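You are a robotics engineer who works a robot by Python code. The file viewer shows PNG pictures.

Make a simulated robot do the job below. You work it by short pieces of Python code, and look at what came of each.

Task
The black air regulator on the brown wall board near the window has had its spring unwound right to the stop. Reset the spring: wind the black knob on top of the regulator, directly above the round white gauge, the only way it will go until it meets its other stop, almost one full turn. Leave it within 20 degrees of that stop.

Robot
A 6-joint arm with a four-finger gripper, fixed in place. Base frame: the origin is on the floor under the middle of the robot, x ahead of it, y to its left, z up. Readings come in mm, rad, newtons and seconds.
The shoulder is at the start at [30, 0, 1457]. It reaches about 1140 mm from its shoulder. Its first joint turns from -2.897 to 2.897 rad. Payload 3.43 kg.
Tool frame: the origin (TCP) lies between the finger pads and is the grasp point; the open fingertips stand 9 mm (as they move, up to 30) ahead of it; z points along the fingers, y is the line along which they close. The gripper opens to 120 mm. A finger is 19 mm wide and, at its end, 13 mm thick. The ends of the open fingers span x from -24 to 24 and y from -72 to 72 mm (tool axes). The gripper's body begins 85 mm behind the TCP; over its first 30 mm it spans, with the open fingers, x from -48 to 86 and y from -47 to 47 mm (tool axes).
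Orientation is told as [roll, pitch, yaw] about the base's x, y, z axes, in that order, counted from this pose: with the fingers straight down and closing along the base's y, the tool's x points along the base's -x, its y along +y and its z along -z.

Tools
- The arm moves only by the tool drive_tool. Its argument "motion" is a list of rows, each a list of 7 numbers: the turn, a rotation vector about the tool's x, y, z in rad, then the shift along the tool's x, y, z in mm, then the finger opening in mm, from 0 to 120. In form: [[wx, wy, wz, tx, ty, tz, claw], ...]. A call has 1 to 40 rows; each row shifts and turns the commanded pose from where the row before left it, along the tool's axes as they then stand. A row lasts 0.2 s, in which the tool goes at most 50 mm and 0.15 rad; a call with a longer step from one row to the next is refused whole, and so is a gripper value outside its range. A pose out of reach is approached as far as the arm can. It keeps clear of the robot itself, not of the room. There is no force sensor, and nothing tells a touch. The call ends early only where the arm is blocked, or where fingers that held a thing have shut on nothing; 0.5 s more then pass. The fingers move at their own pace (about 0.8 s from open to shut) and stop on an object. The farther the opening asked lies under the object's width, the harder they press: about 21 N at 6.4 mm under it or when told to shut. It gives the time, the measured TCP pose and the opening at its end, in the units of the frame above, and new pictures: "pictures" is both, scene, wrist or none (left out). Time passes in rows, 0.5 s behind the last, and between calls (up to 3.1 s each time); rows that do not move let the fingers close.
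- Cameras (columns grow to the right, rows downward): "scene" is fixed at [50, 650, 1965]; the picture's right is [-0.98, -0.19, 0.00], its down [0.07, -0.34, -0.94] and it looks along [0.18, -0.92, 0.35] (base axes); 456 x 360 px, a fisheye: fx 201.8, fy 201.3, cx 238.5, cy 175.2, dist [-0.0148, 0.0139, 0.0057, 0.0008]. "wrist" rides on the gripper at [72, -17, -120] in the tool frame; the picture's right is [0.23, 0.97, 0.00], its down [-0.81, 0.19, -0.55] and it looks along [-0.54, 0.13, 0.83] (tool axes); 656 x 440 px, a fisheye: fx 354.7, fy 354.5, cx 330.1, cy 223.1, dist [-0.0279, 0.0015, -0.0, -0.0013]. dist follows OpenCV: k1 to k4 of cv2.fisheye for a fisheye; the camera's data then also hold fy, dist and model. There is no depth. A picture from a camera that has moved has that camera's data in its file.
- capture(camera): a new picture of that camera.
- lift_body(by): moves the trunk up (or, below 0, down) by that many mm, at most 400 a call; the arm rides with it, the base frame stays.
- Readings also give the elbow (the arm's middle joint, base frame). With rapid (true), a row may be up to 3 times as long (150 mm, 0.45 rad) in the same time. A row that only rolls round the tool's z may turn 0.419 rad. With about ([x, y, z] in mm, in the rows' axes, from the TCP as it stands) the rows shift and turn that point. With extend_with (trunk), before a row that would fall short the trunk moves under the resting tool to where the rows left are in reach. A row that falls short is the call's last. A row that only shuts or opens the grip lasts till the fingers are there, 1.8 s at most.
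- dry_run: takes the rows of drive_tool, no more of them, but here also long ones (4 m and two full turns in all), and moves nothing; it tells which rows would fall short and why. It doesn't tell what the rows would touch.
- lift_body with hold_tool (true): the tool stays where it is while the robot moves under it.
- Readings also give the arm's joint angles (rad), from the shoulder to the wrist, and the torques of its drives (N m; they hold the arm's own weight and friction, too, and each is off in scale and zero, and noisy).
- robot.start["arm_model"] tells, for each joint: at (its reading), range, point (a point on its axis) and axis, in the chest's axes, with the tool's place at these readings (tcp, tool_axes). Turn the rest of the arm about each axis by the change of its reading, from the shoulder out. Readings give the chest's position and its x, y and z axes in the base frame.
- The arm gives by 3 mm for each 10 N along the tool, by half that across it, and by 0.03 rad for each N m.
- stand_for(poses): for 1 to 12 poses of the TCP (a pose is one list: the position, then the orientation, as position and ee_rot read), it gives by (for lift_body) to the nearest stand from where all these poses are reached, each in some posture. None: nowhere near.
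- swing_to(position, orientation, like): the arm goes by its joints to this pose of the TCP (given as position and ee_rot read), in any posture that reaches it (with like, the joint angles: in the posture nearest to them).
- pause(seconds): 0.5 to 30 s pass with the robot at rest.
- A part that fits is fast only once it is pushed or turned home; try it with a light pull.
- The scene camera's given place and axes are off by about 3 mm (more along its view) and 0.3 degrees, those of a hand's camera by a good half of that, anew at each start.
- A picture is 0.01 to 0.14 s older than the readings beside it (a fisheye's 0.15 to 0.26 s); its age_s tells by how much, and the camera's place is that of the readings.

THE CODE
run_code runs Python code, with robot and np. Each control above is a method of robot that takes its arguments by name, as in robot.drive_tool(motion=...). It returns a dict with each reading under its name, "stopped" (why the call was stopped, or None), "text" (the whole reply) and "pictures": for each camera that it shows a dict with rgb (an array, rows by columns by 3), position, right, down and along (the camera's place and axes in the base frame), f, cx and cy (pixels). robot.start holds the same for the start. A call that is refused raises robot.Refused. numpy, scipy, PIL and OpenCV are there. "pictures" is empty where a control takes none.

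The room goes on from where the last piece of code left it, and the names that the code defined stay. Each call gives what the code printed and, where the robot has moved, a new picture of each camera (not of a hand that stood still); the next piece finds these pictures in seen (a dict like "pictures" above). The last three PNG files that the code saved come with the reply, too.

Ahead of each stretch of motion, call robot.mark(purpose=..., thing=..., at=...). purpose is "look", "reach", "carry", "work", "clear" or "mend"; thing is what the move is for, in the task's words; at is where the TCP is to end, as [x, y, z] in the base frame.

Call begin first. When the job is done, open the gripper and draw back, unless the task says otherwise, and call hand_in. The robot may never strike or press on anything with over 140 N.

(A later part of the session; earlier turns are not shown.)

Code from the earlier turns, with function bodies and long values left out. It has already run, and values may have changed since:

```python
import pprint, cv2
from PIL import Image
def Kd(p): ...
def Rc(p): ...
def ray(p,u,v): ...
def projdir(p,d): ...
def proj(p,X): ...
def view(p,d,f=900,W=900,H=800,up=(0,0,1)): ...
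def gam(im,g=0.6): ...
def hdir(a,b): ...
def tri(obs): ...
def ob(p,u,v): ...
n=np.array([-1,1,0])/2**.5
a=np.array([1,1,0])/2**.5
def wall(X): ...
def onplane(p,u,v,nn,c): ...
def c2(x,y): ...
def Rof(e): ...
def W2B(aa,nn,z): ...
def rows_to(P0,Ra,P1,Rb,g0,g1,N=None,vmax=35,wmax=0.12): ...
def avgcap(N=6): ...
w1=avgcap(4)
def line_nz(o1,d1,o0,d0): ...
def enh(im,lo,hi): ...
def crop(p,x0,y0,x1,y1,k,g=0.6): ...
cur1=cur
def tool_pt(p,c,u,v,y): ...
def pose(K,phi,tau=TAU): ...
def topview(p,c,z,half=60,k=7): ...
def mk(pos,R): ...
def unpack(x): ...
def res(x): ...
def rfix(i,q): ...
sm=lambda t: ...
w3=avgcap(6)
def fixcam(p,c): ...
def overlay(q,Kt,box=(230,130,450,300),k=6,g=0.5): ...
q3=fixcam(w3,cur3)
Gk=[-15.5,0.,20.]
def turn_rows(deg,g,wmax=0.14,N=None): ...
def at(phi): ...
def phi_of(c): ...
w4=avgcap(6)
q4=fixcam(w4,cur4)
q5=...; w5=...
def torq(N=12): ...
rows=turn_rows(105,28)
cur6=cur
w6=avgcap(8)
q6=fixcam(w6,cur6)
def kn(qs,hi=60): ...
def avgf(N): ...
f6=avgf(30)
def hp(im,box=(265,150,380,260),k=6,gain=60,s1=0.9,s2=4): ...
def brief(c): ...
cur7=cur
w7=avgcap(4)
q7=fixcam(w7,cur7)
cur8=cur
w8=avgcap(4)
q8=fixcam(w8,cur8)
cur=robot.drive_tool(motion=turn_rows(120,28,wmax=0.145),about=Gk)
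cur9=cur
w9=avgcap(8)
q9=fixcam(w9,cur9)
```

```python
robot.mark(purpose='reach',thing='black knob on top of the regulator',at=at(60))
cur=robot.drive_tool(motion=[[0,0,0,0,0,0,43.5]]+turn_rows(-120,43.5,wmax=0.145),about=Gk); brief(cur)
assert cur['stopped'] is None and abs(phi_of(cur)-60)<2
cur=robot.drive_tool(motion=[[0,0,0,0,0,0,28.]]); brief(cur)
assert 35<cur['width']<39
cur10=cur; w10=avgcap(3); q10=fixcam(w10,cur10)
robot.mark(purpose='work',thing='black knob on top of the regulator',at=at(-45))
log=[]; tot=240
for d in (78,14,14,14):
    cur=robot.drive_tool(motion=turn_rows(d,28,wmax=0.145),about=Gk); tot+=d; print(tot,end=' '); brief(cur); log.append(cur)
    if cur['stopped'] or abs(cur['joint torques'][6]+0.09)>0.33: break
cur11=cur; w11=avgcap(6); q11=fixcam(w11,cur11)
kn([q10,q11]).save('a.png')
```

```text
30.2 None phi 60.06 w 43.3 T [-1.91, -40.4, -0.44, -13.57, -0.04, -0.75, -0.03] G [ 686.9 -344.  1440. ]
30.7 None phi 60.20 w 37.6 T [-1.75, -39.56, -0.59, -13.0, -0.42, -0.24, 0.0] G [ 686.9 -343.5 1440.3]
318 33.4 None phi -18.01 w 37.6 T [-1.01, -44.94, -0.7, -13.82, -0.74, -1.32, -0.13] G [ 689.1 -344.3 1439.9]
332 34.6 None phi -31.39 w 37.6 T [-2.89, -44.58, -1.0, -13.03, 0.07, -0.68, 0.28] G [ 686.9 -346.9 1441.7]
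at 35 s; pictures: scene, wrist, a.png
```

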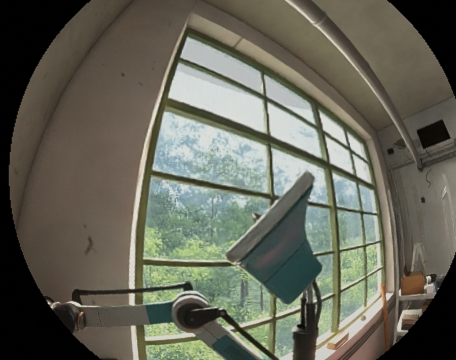

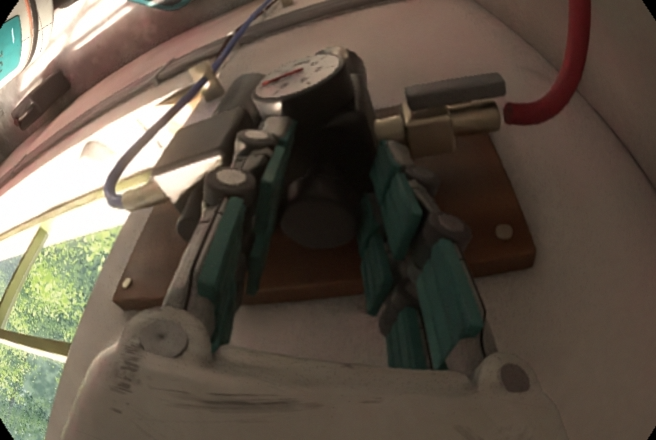

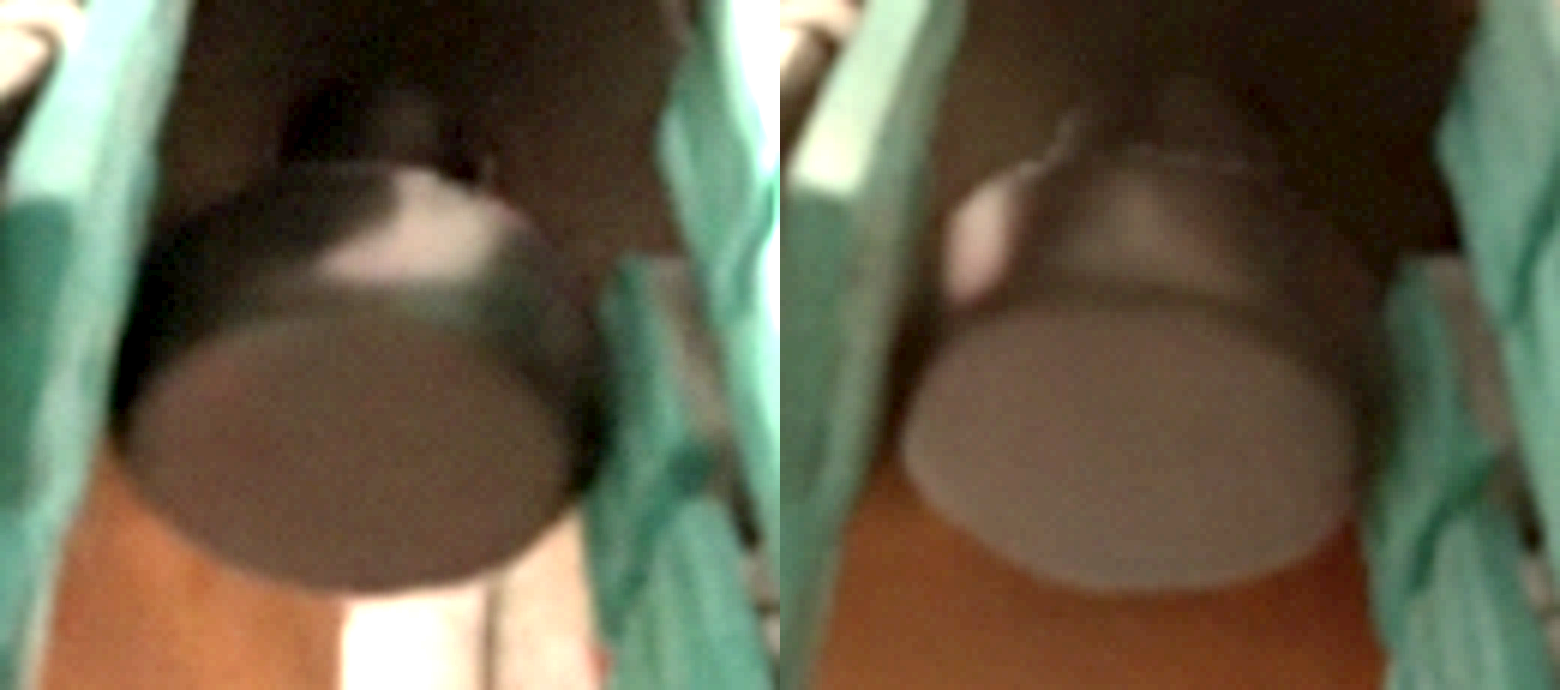

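```python
robot.mark(purpose='work',thing='black knob on top of the regulator',at=at(-38))
cur=robot.drive_tool(motion=turn_rows(6,28,N=2),about=Gk); brief(cur)
cur12=cur; w12=avgcap(6); q12=fixcam(w12,cur12)
kn([q11,q12]).save('a.png')
def front(p,nn=-295.5,half=30,k=10):
    t=(np.arange(2*half*k)/k-half); A,Z=np.meshgrid(688-t,1392-t)
    X=A[...,None]*a+nn*n+Z[...,None]*np.array([0,0,1.]); m=proj(p,X).astype(np.float32)
    return gam(cv2.remap(p['rgb'],m[...,0],m[...,1],cv2.INTER_CUBIC))
Image.fromarray(np.hstack([front(fixcam(w1,cur1)),front(q12)])).save('b.png')
```

```text
35.4 None phi -37.42 w 37.5 T [-3.11, -45.86, -0.28, -13.25, 0.0, -1.37, 0.21] G [ 688.7 -346.1 1440.1]
at 35 s; pictures: scene, wrist, a.png, b.png
```

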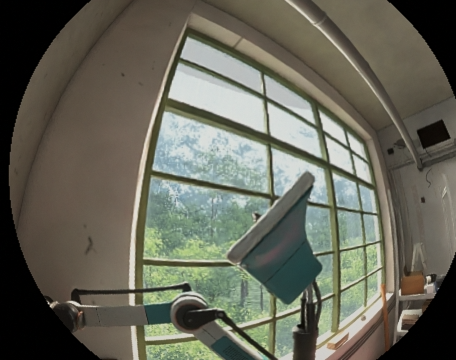

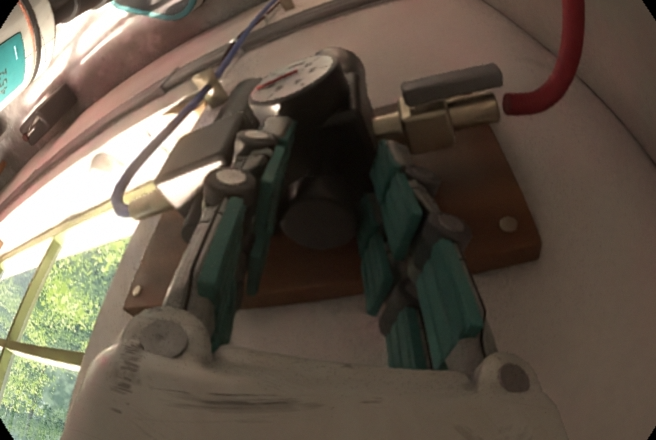

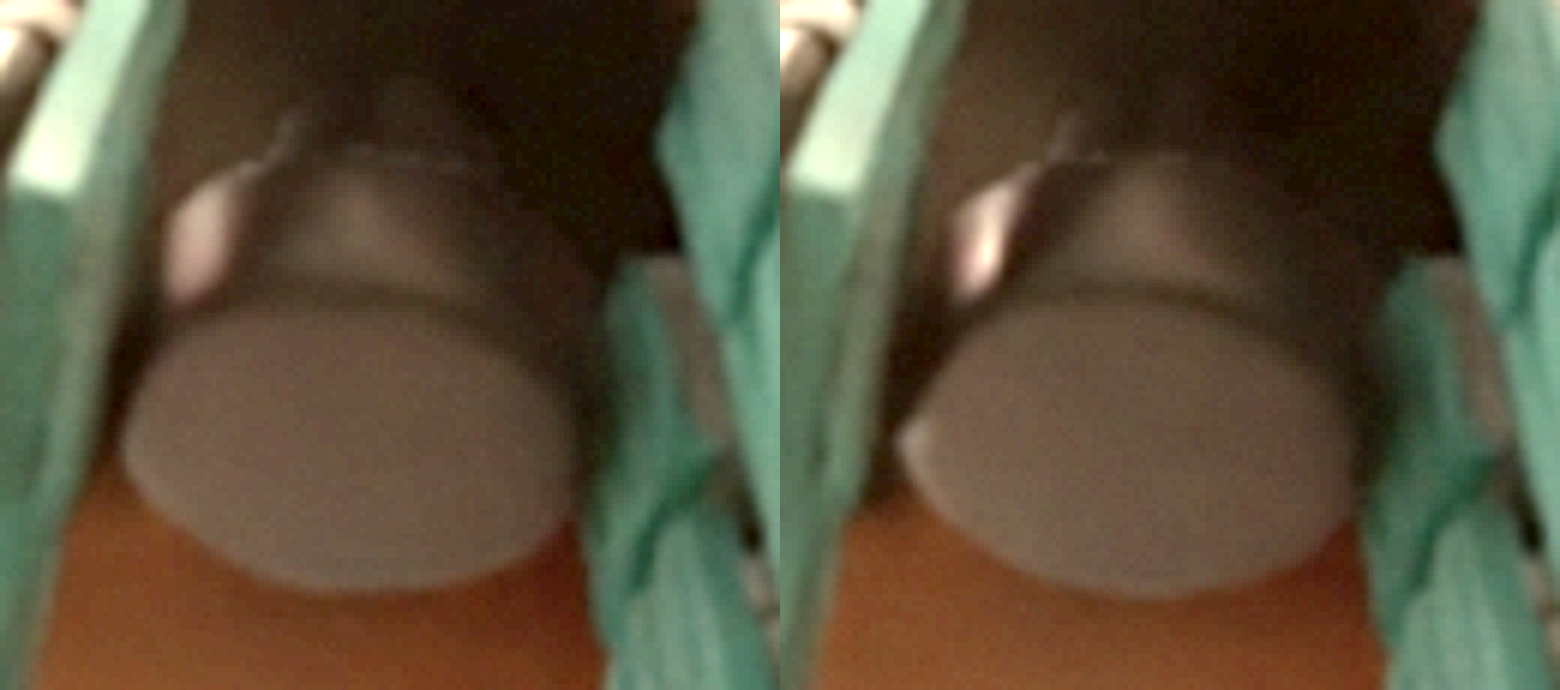

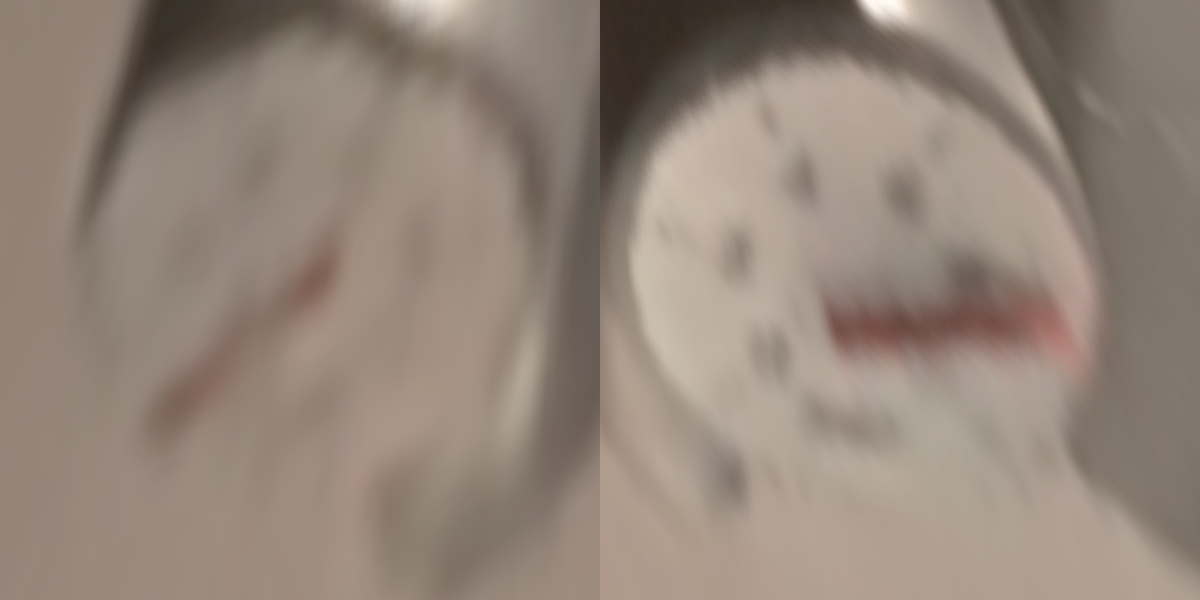

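```python
w12=avgcap(12); q12=fixcam(w12,cur12)
def frontf(p,nn,half=30,k=10):
    t=(np.arange(2*half*k)/k-half); A,Z=np.meshgrid(688-t,1390-t)
    X=A[...,None]*a+nn*n+Z[...,None]*np.array([0,0,1.]); m=proj(p,X).astype(np.float32)
    return cv2.remap(p['rgb'].astype(np.float32),m[...,0],m[...,1],cv2.INTER_CUBIC)
ims=[]
for q in (q11,q12):
    F=frontf(q,-295.5); r=(F[...,0]-1.12*F[...,1])/(F.sum(2)+30)
    out=[]
    for th in (0.05,0.08,0.11):
        xs=np.arange(250,430); wgt=np.clip(r[230:380,250:430]-th,0,None); ok=wgt.sum(0)>0
        yc=(wgt*np.arange(230,380)[:,None]).sum(0)[ok]/wgt.sum(0)[ok]
        out.append(round(np.degrees(np.arctan(np.polyfit(xs[ok],yc,1)[0])),2))
    print(out); ims.append(gam(np.clip(F,0,255)))
Image.fromarray(np.hstack(ims)).save('a.png')
Image.fromarray(np.hstack([np.array(crop(q,240,40,360,120,6)) for q in (q11,q12)])).save('b.png')
```

```text
[np.float64(-11.5), np.float64(-12.31), np.float64(-12.68)]
[np.float64(-3.8), np.float64(-3.61), np.float64(-3.38)]
at 35 s; pictures: a.png, b.png
```

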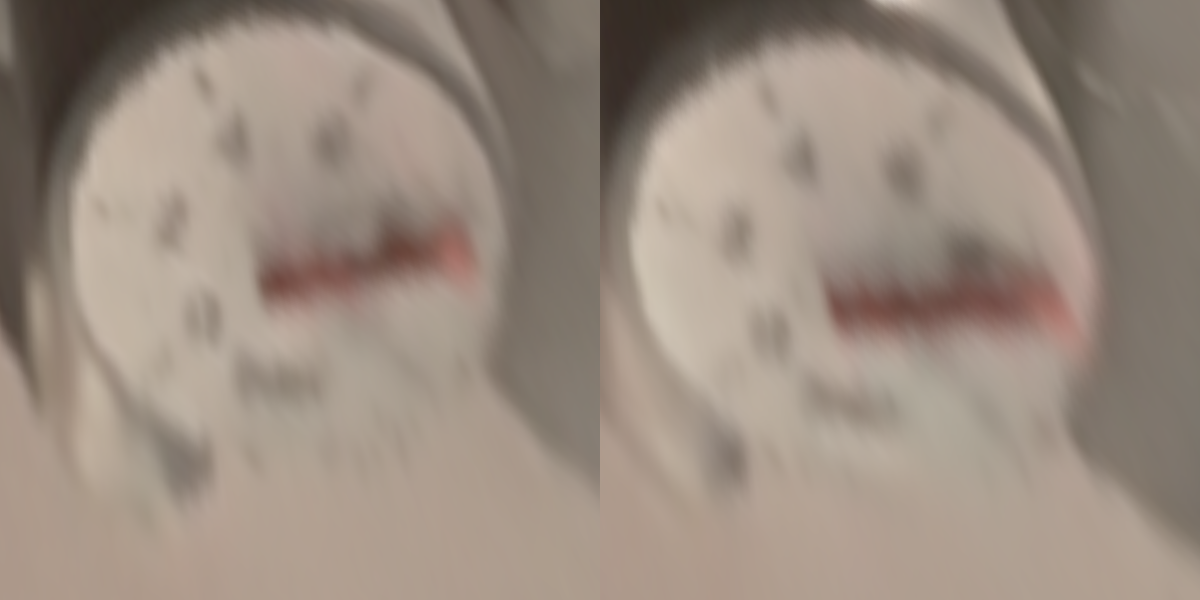

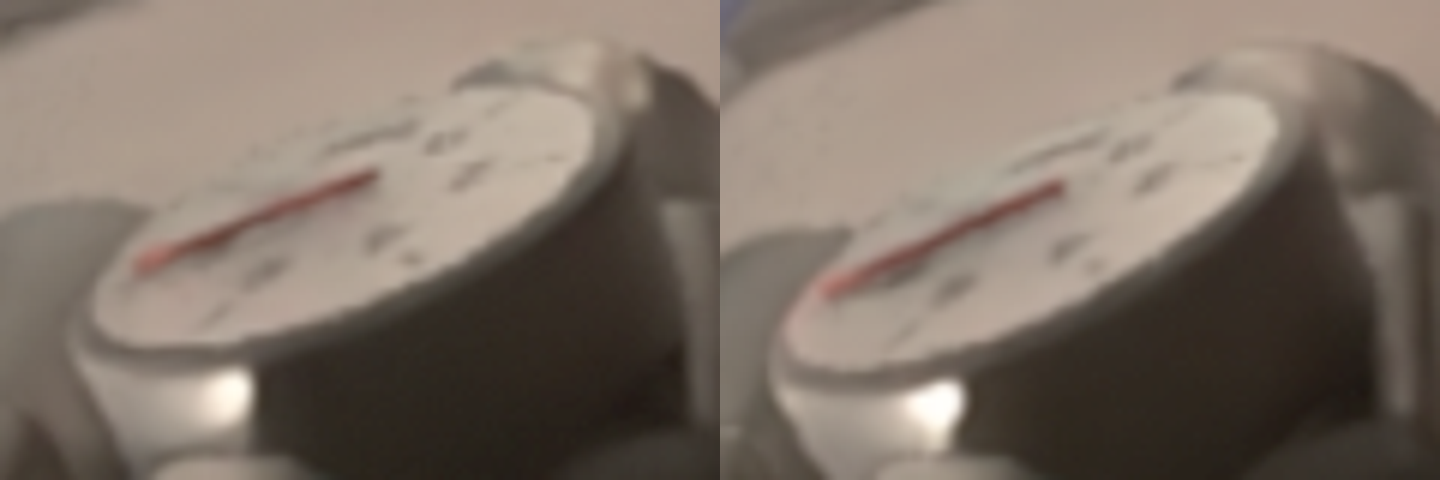

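```python
w12=avgcap(20); q12=fixcam(w12,cur12)
def big(q,box=(245,45,350,108),k=12):
    F=q['rgb'][box[1]:box[3],box[0]:box[2]].astype(np.float32)
    F=cv2.resize(F,None,fx=k,fy=k,interpolation=cv2.INTER_CUBIC)
    return np.clip((F-50)/(175-50)*255,0,255).astype(np.uint8)
Image.fromarray(big(q11)).save('a.png'); Image.fromarray(big(q12)).save('b.png')
for q in (q11,q12):
    print(wall(q['position']),wall(q['P']+q['R']@Gk))
```

```text
[ 737.3 -236.5 1554.1] [ 687.7 -346.9 1440.9]
[ 749.7 -241.6 1552.4] [ 688.7 -346.1 1439.3]
at 35 s; pictures: a.png, b.png
```

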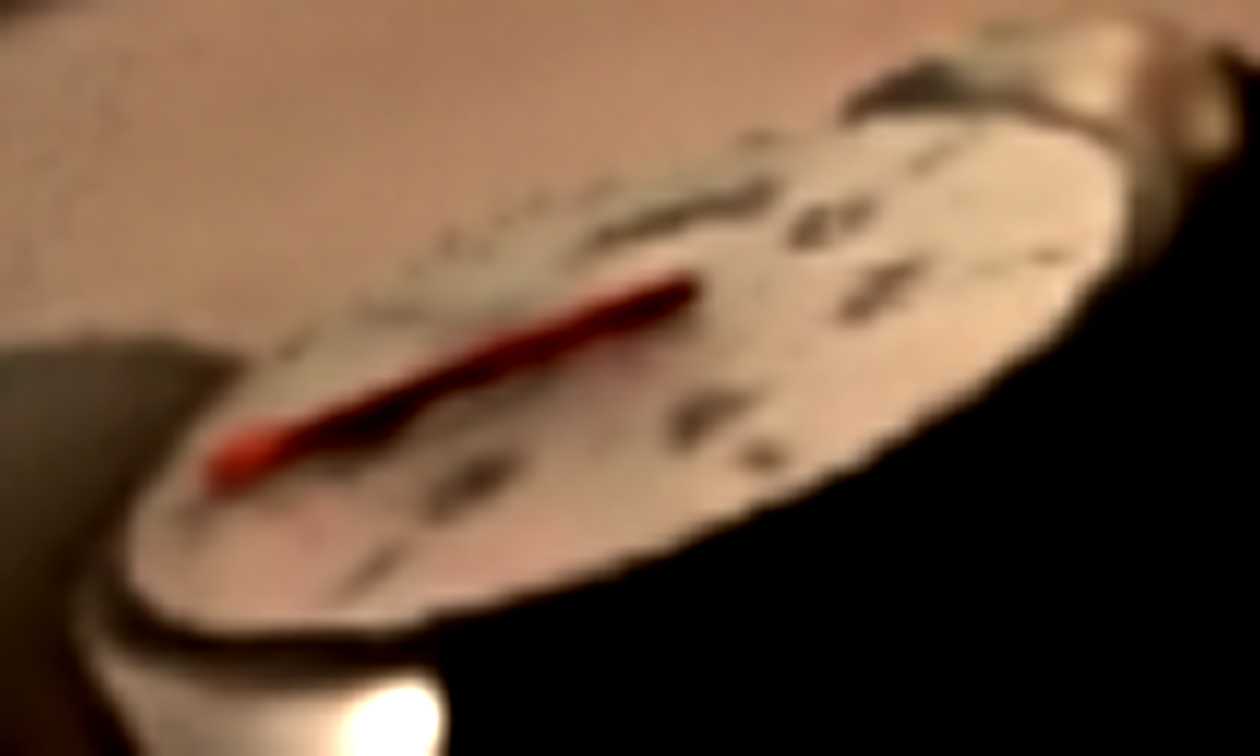

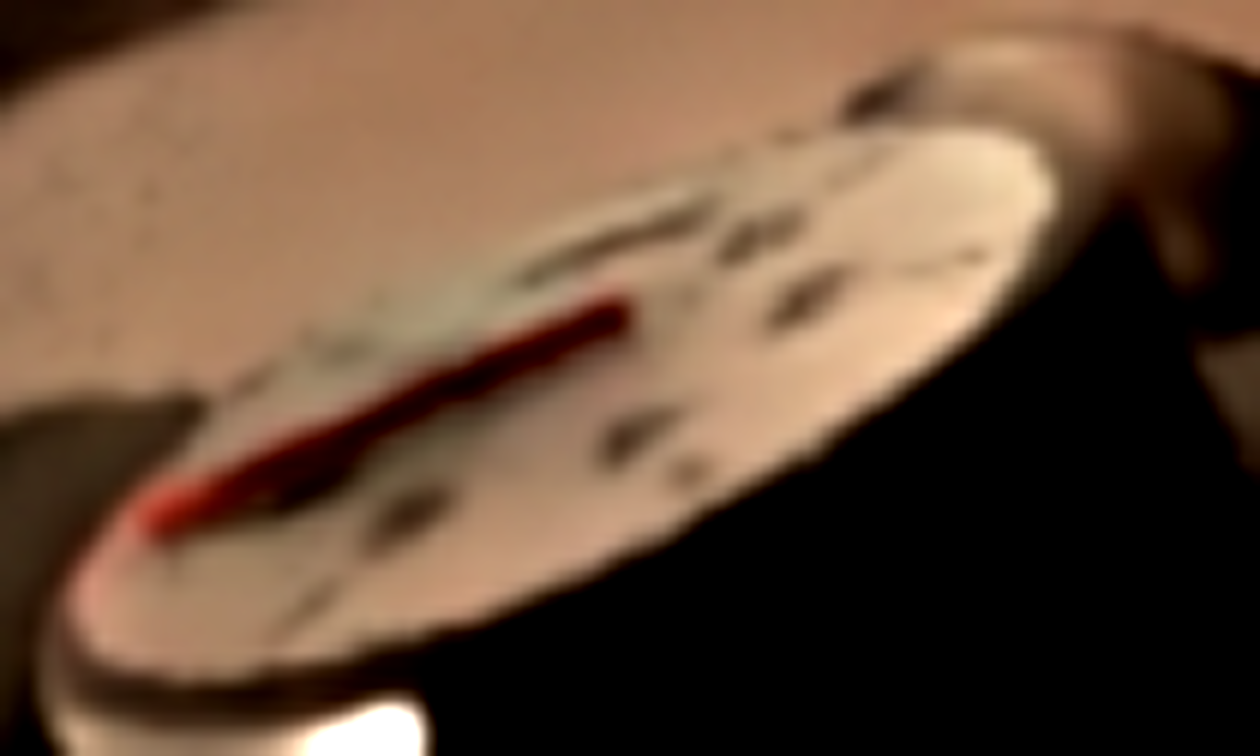

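```python
m11=np.array([(828,222),(877,287),(703,413),(478,480),(1047,257),(372,572),(680,212),(940,152),(762,456)],float)
m12=np.array([(760,238),(805,297),(632,432),(413,513),(972,257),(310,608),(615,242),(870,166),(686,472)],float)
Aff=np.linalg.lstsq(np.c_[m11,np.ones(len(m11))],m12,rcond=None)[0]
def needle(q,x0,x1):
    F=cv2.resize(q['rgb'][45:108,245:350].astype(np.float32),None,fx=12,fy=12,interpolation=cv2.INTER_CUBIC)
    r=(F[...,0]-1.12*F[...,1])/(F.sum(2)+30)
    xs=np.arange(x0,x1); sub=r[240:580,x0:x1]; wg=np.clip(sub-0.6*sub.max(0),0,None)
    yc=(wg*np.arange(240,580)[:,None]).sum(0)/wg.sum(0); return np.polyfit(xs,yc,1)
l11=needle(q11,235,680); l12=needle(q12,170,612)
d=np.array([1,l11[0]])@Aff[:2]
print('expected if still',np.degrees(np.arctan2(d[1],d[0])),'seen',np.degrees(np.arctan(l12[0])))
for q,l,m in ((q11,l11,m11),(q12,l12,m12)):
    f=lambda x,y:wall(onplane(q,244.5+x/12,44.5+y/12,n,-295.5))
    d=f(200,np.polyval(l,200))-f(650,np.polyval(l,650)); e=f(*m[3])-f(*m[2])
    print('needle above level',np.degrees(np.arctan2(d[2],-d[0])),'4-6 line',np.degrees(np.arctan2(e[2],-e[0])))
```

```text
expected if still -24.634817248762005 seen -24.55008551017337
needle above level 11.47762695960774 4-6 line 0.0
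needle above level 3.412679351586729 4-6 line -6.277298489598326
at 35 s; pictures: none, as the robot has not moved
```

```python
Rn=Rof(cur['ee_rot']); Pn=np.array(cur['position'])
N=8; t=np.linspace(0,1,N+1)
path=(-Rn[:,2]*80)[None]*sm(t)[:,None]+(n*70)[None]*sm((t-0.2)/0.8)[:,None]
rows=[[0,0,0,0,0,0,45.]]+[[0,0,0,*map(float,Rn.T@(path[i+1]-path[i])),float(45+40*sm((t[i+1]-0.4)/0.6))] for i in range(N)]
print(robot.dry_run(motion=rows)['text'])
robot.mark(purpose='clear',thing='black knob on top of the regulator',at=[float(x) for x in Pn+path[-1]])
cur=robot.drive_tool(motion=rows); print(cur['text'])
w13=avgcap(12); q13=fixcam(w13,cur)
Image.fromarray(np.hstack([front(q12),front(q13)])).save('a.png')
```

```text
every row is in reach
t: 38.2
position: [677.5, 332.3, 1532.5]
ee_rot: [0.0, -0.264, -1.449]
width: 85.1
joint angles: [-0.553, 0.679, 0.0, 1.595, -0.239, 1.677, 1.99]
joint torques: [-1.9, -47.13, -0.79, -13.54, -0.51, 0.37, -0.07]
elbow: [254.2, 137.9, 1779.1]
joints allow a turn about the tool's z of: [0.873, -4.887]
trunk travel left (down, up): [-444.0, 96.0]
chest position: [5.7, 3.5, 1456.7]
chest axes: [[1.0, 0.0, -0.0035], [0.0, 1.0, -0.0024], [0.0035, 0.0024, 1.0]]
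at 38 s; pictures: scene, wrist, a.png
```

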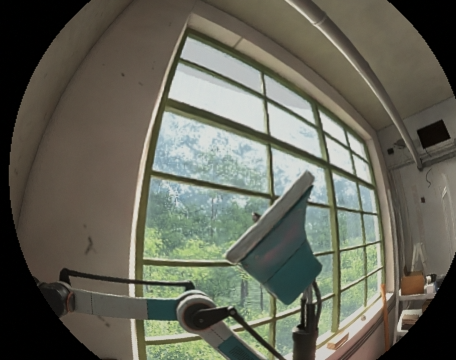

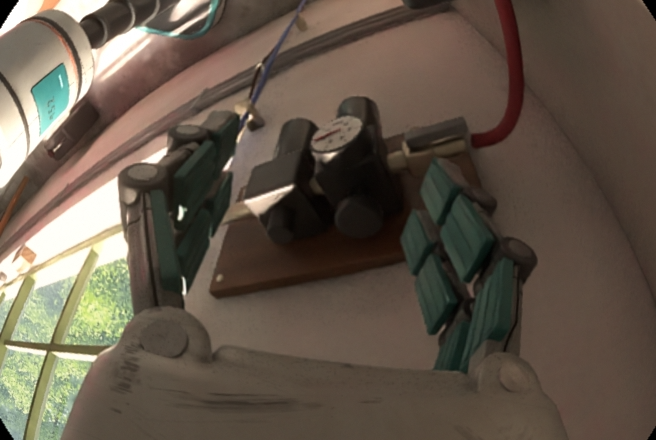

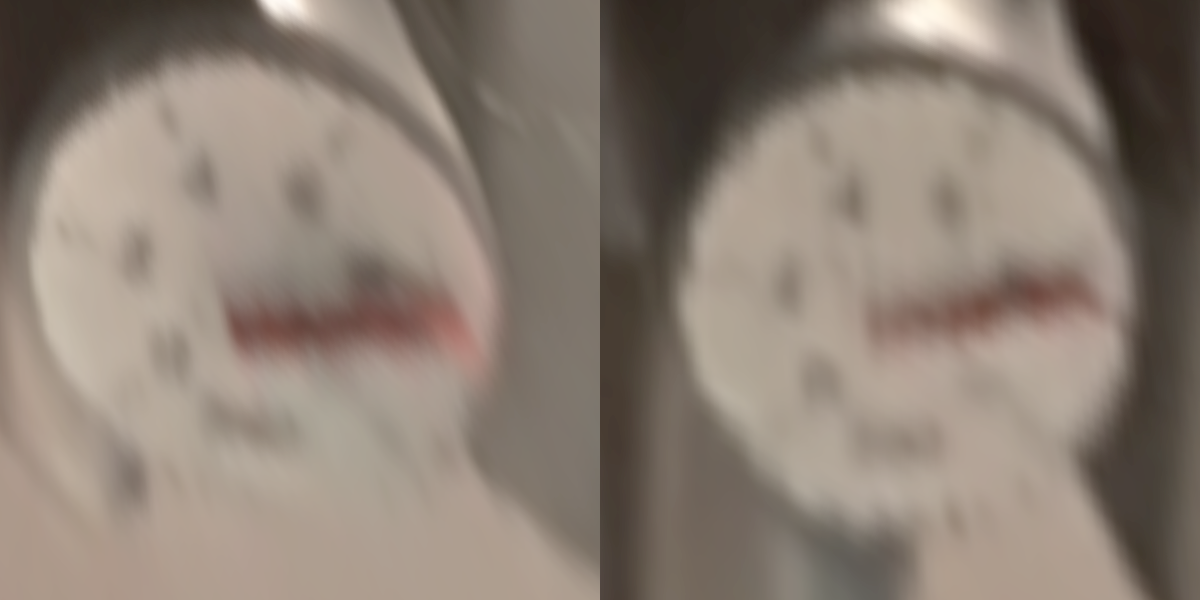

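Request:
hand_in()

```text
Handed in.
```

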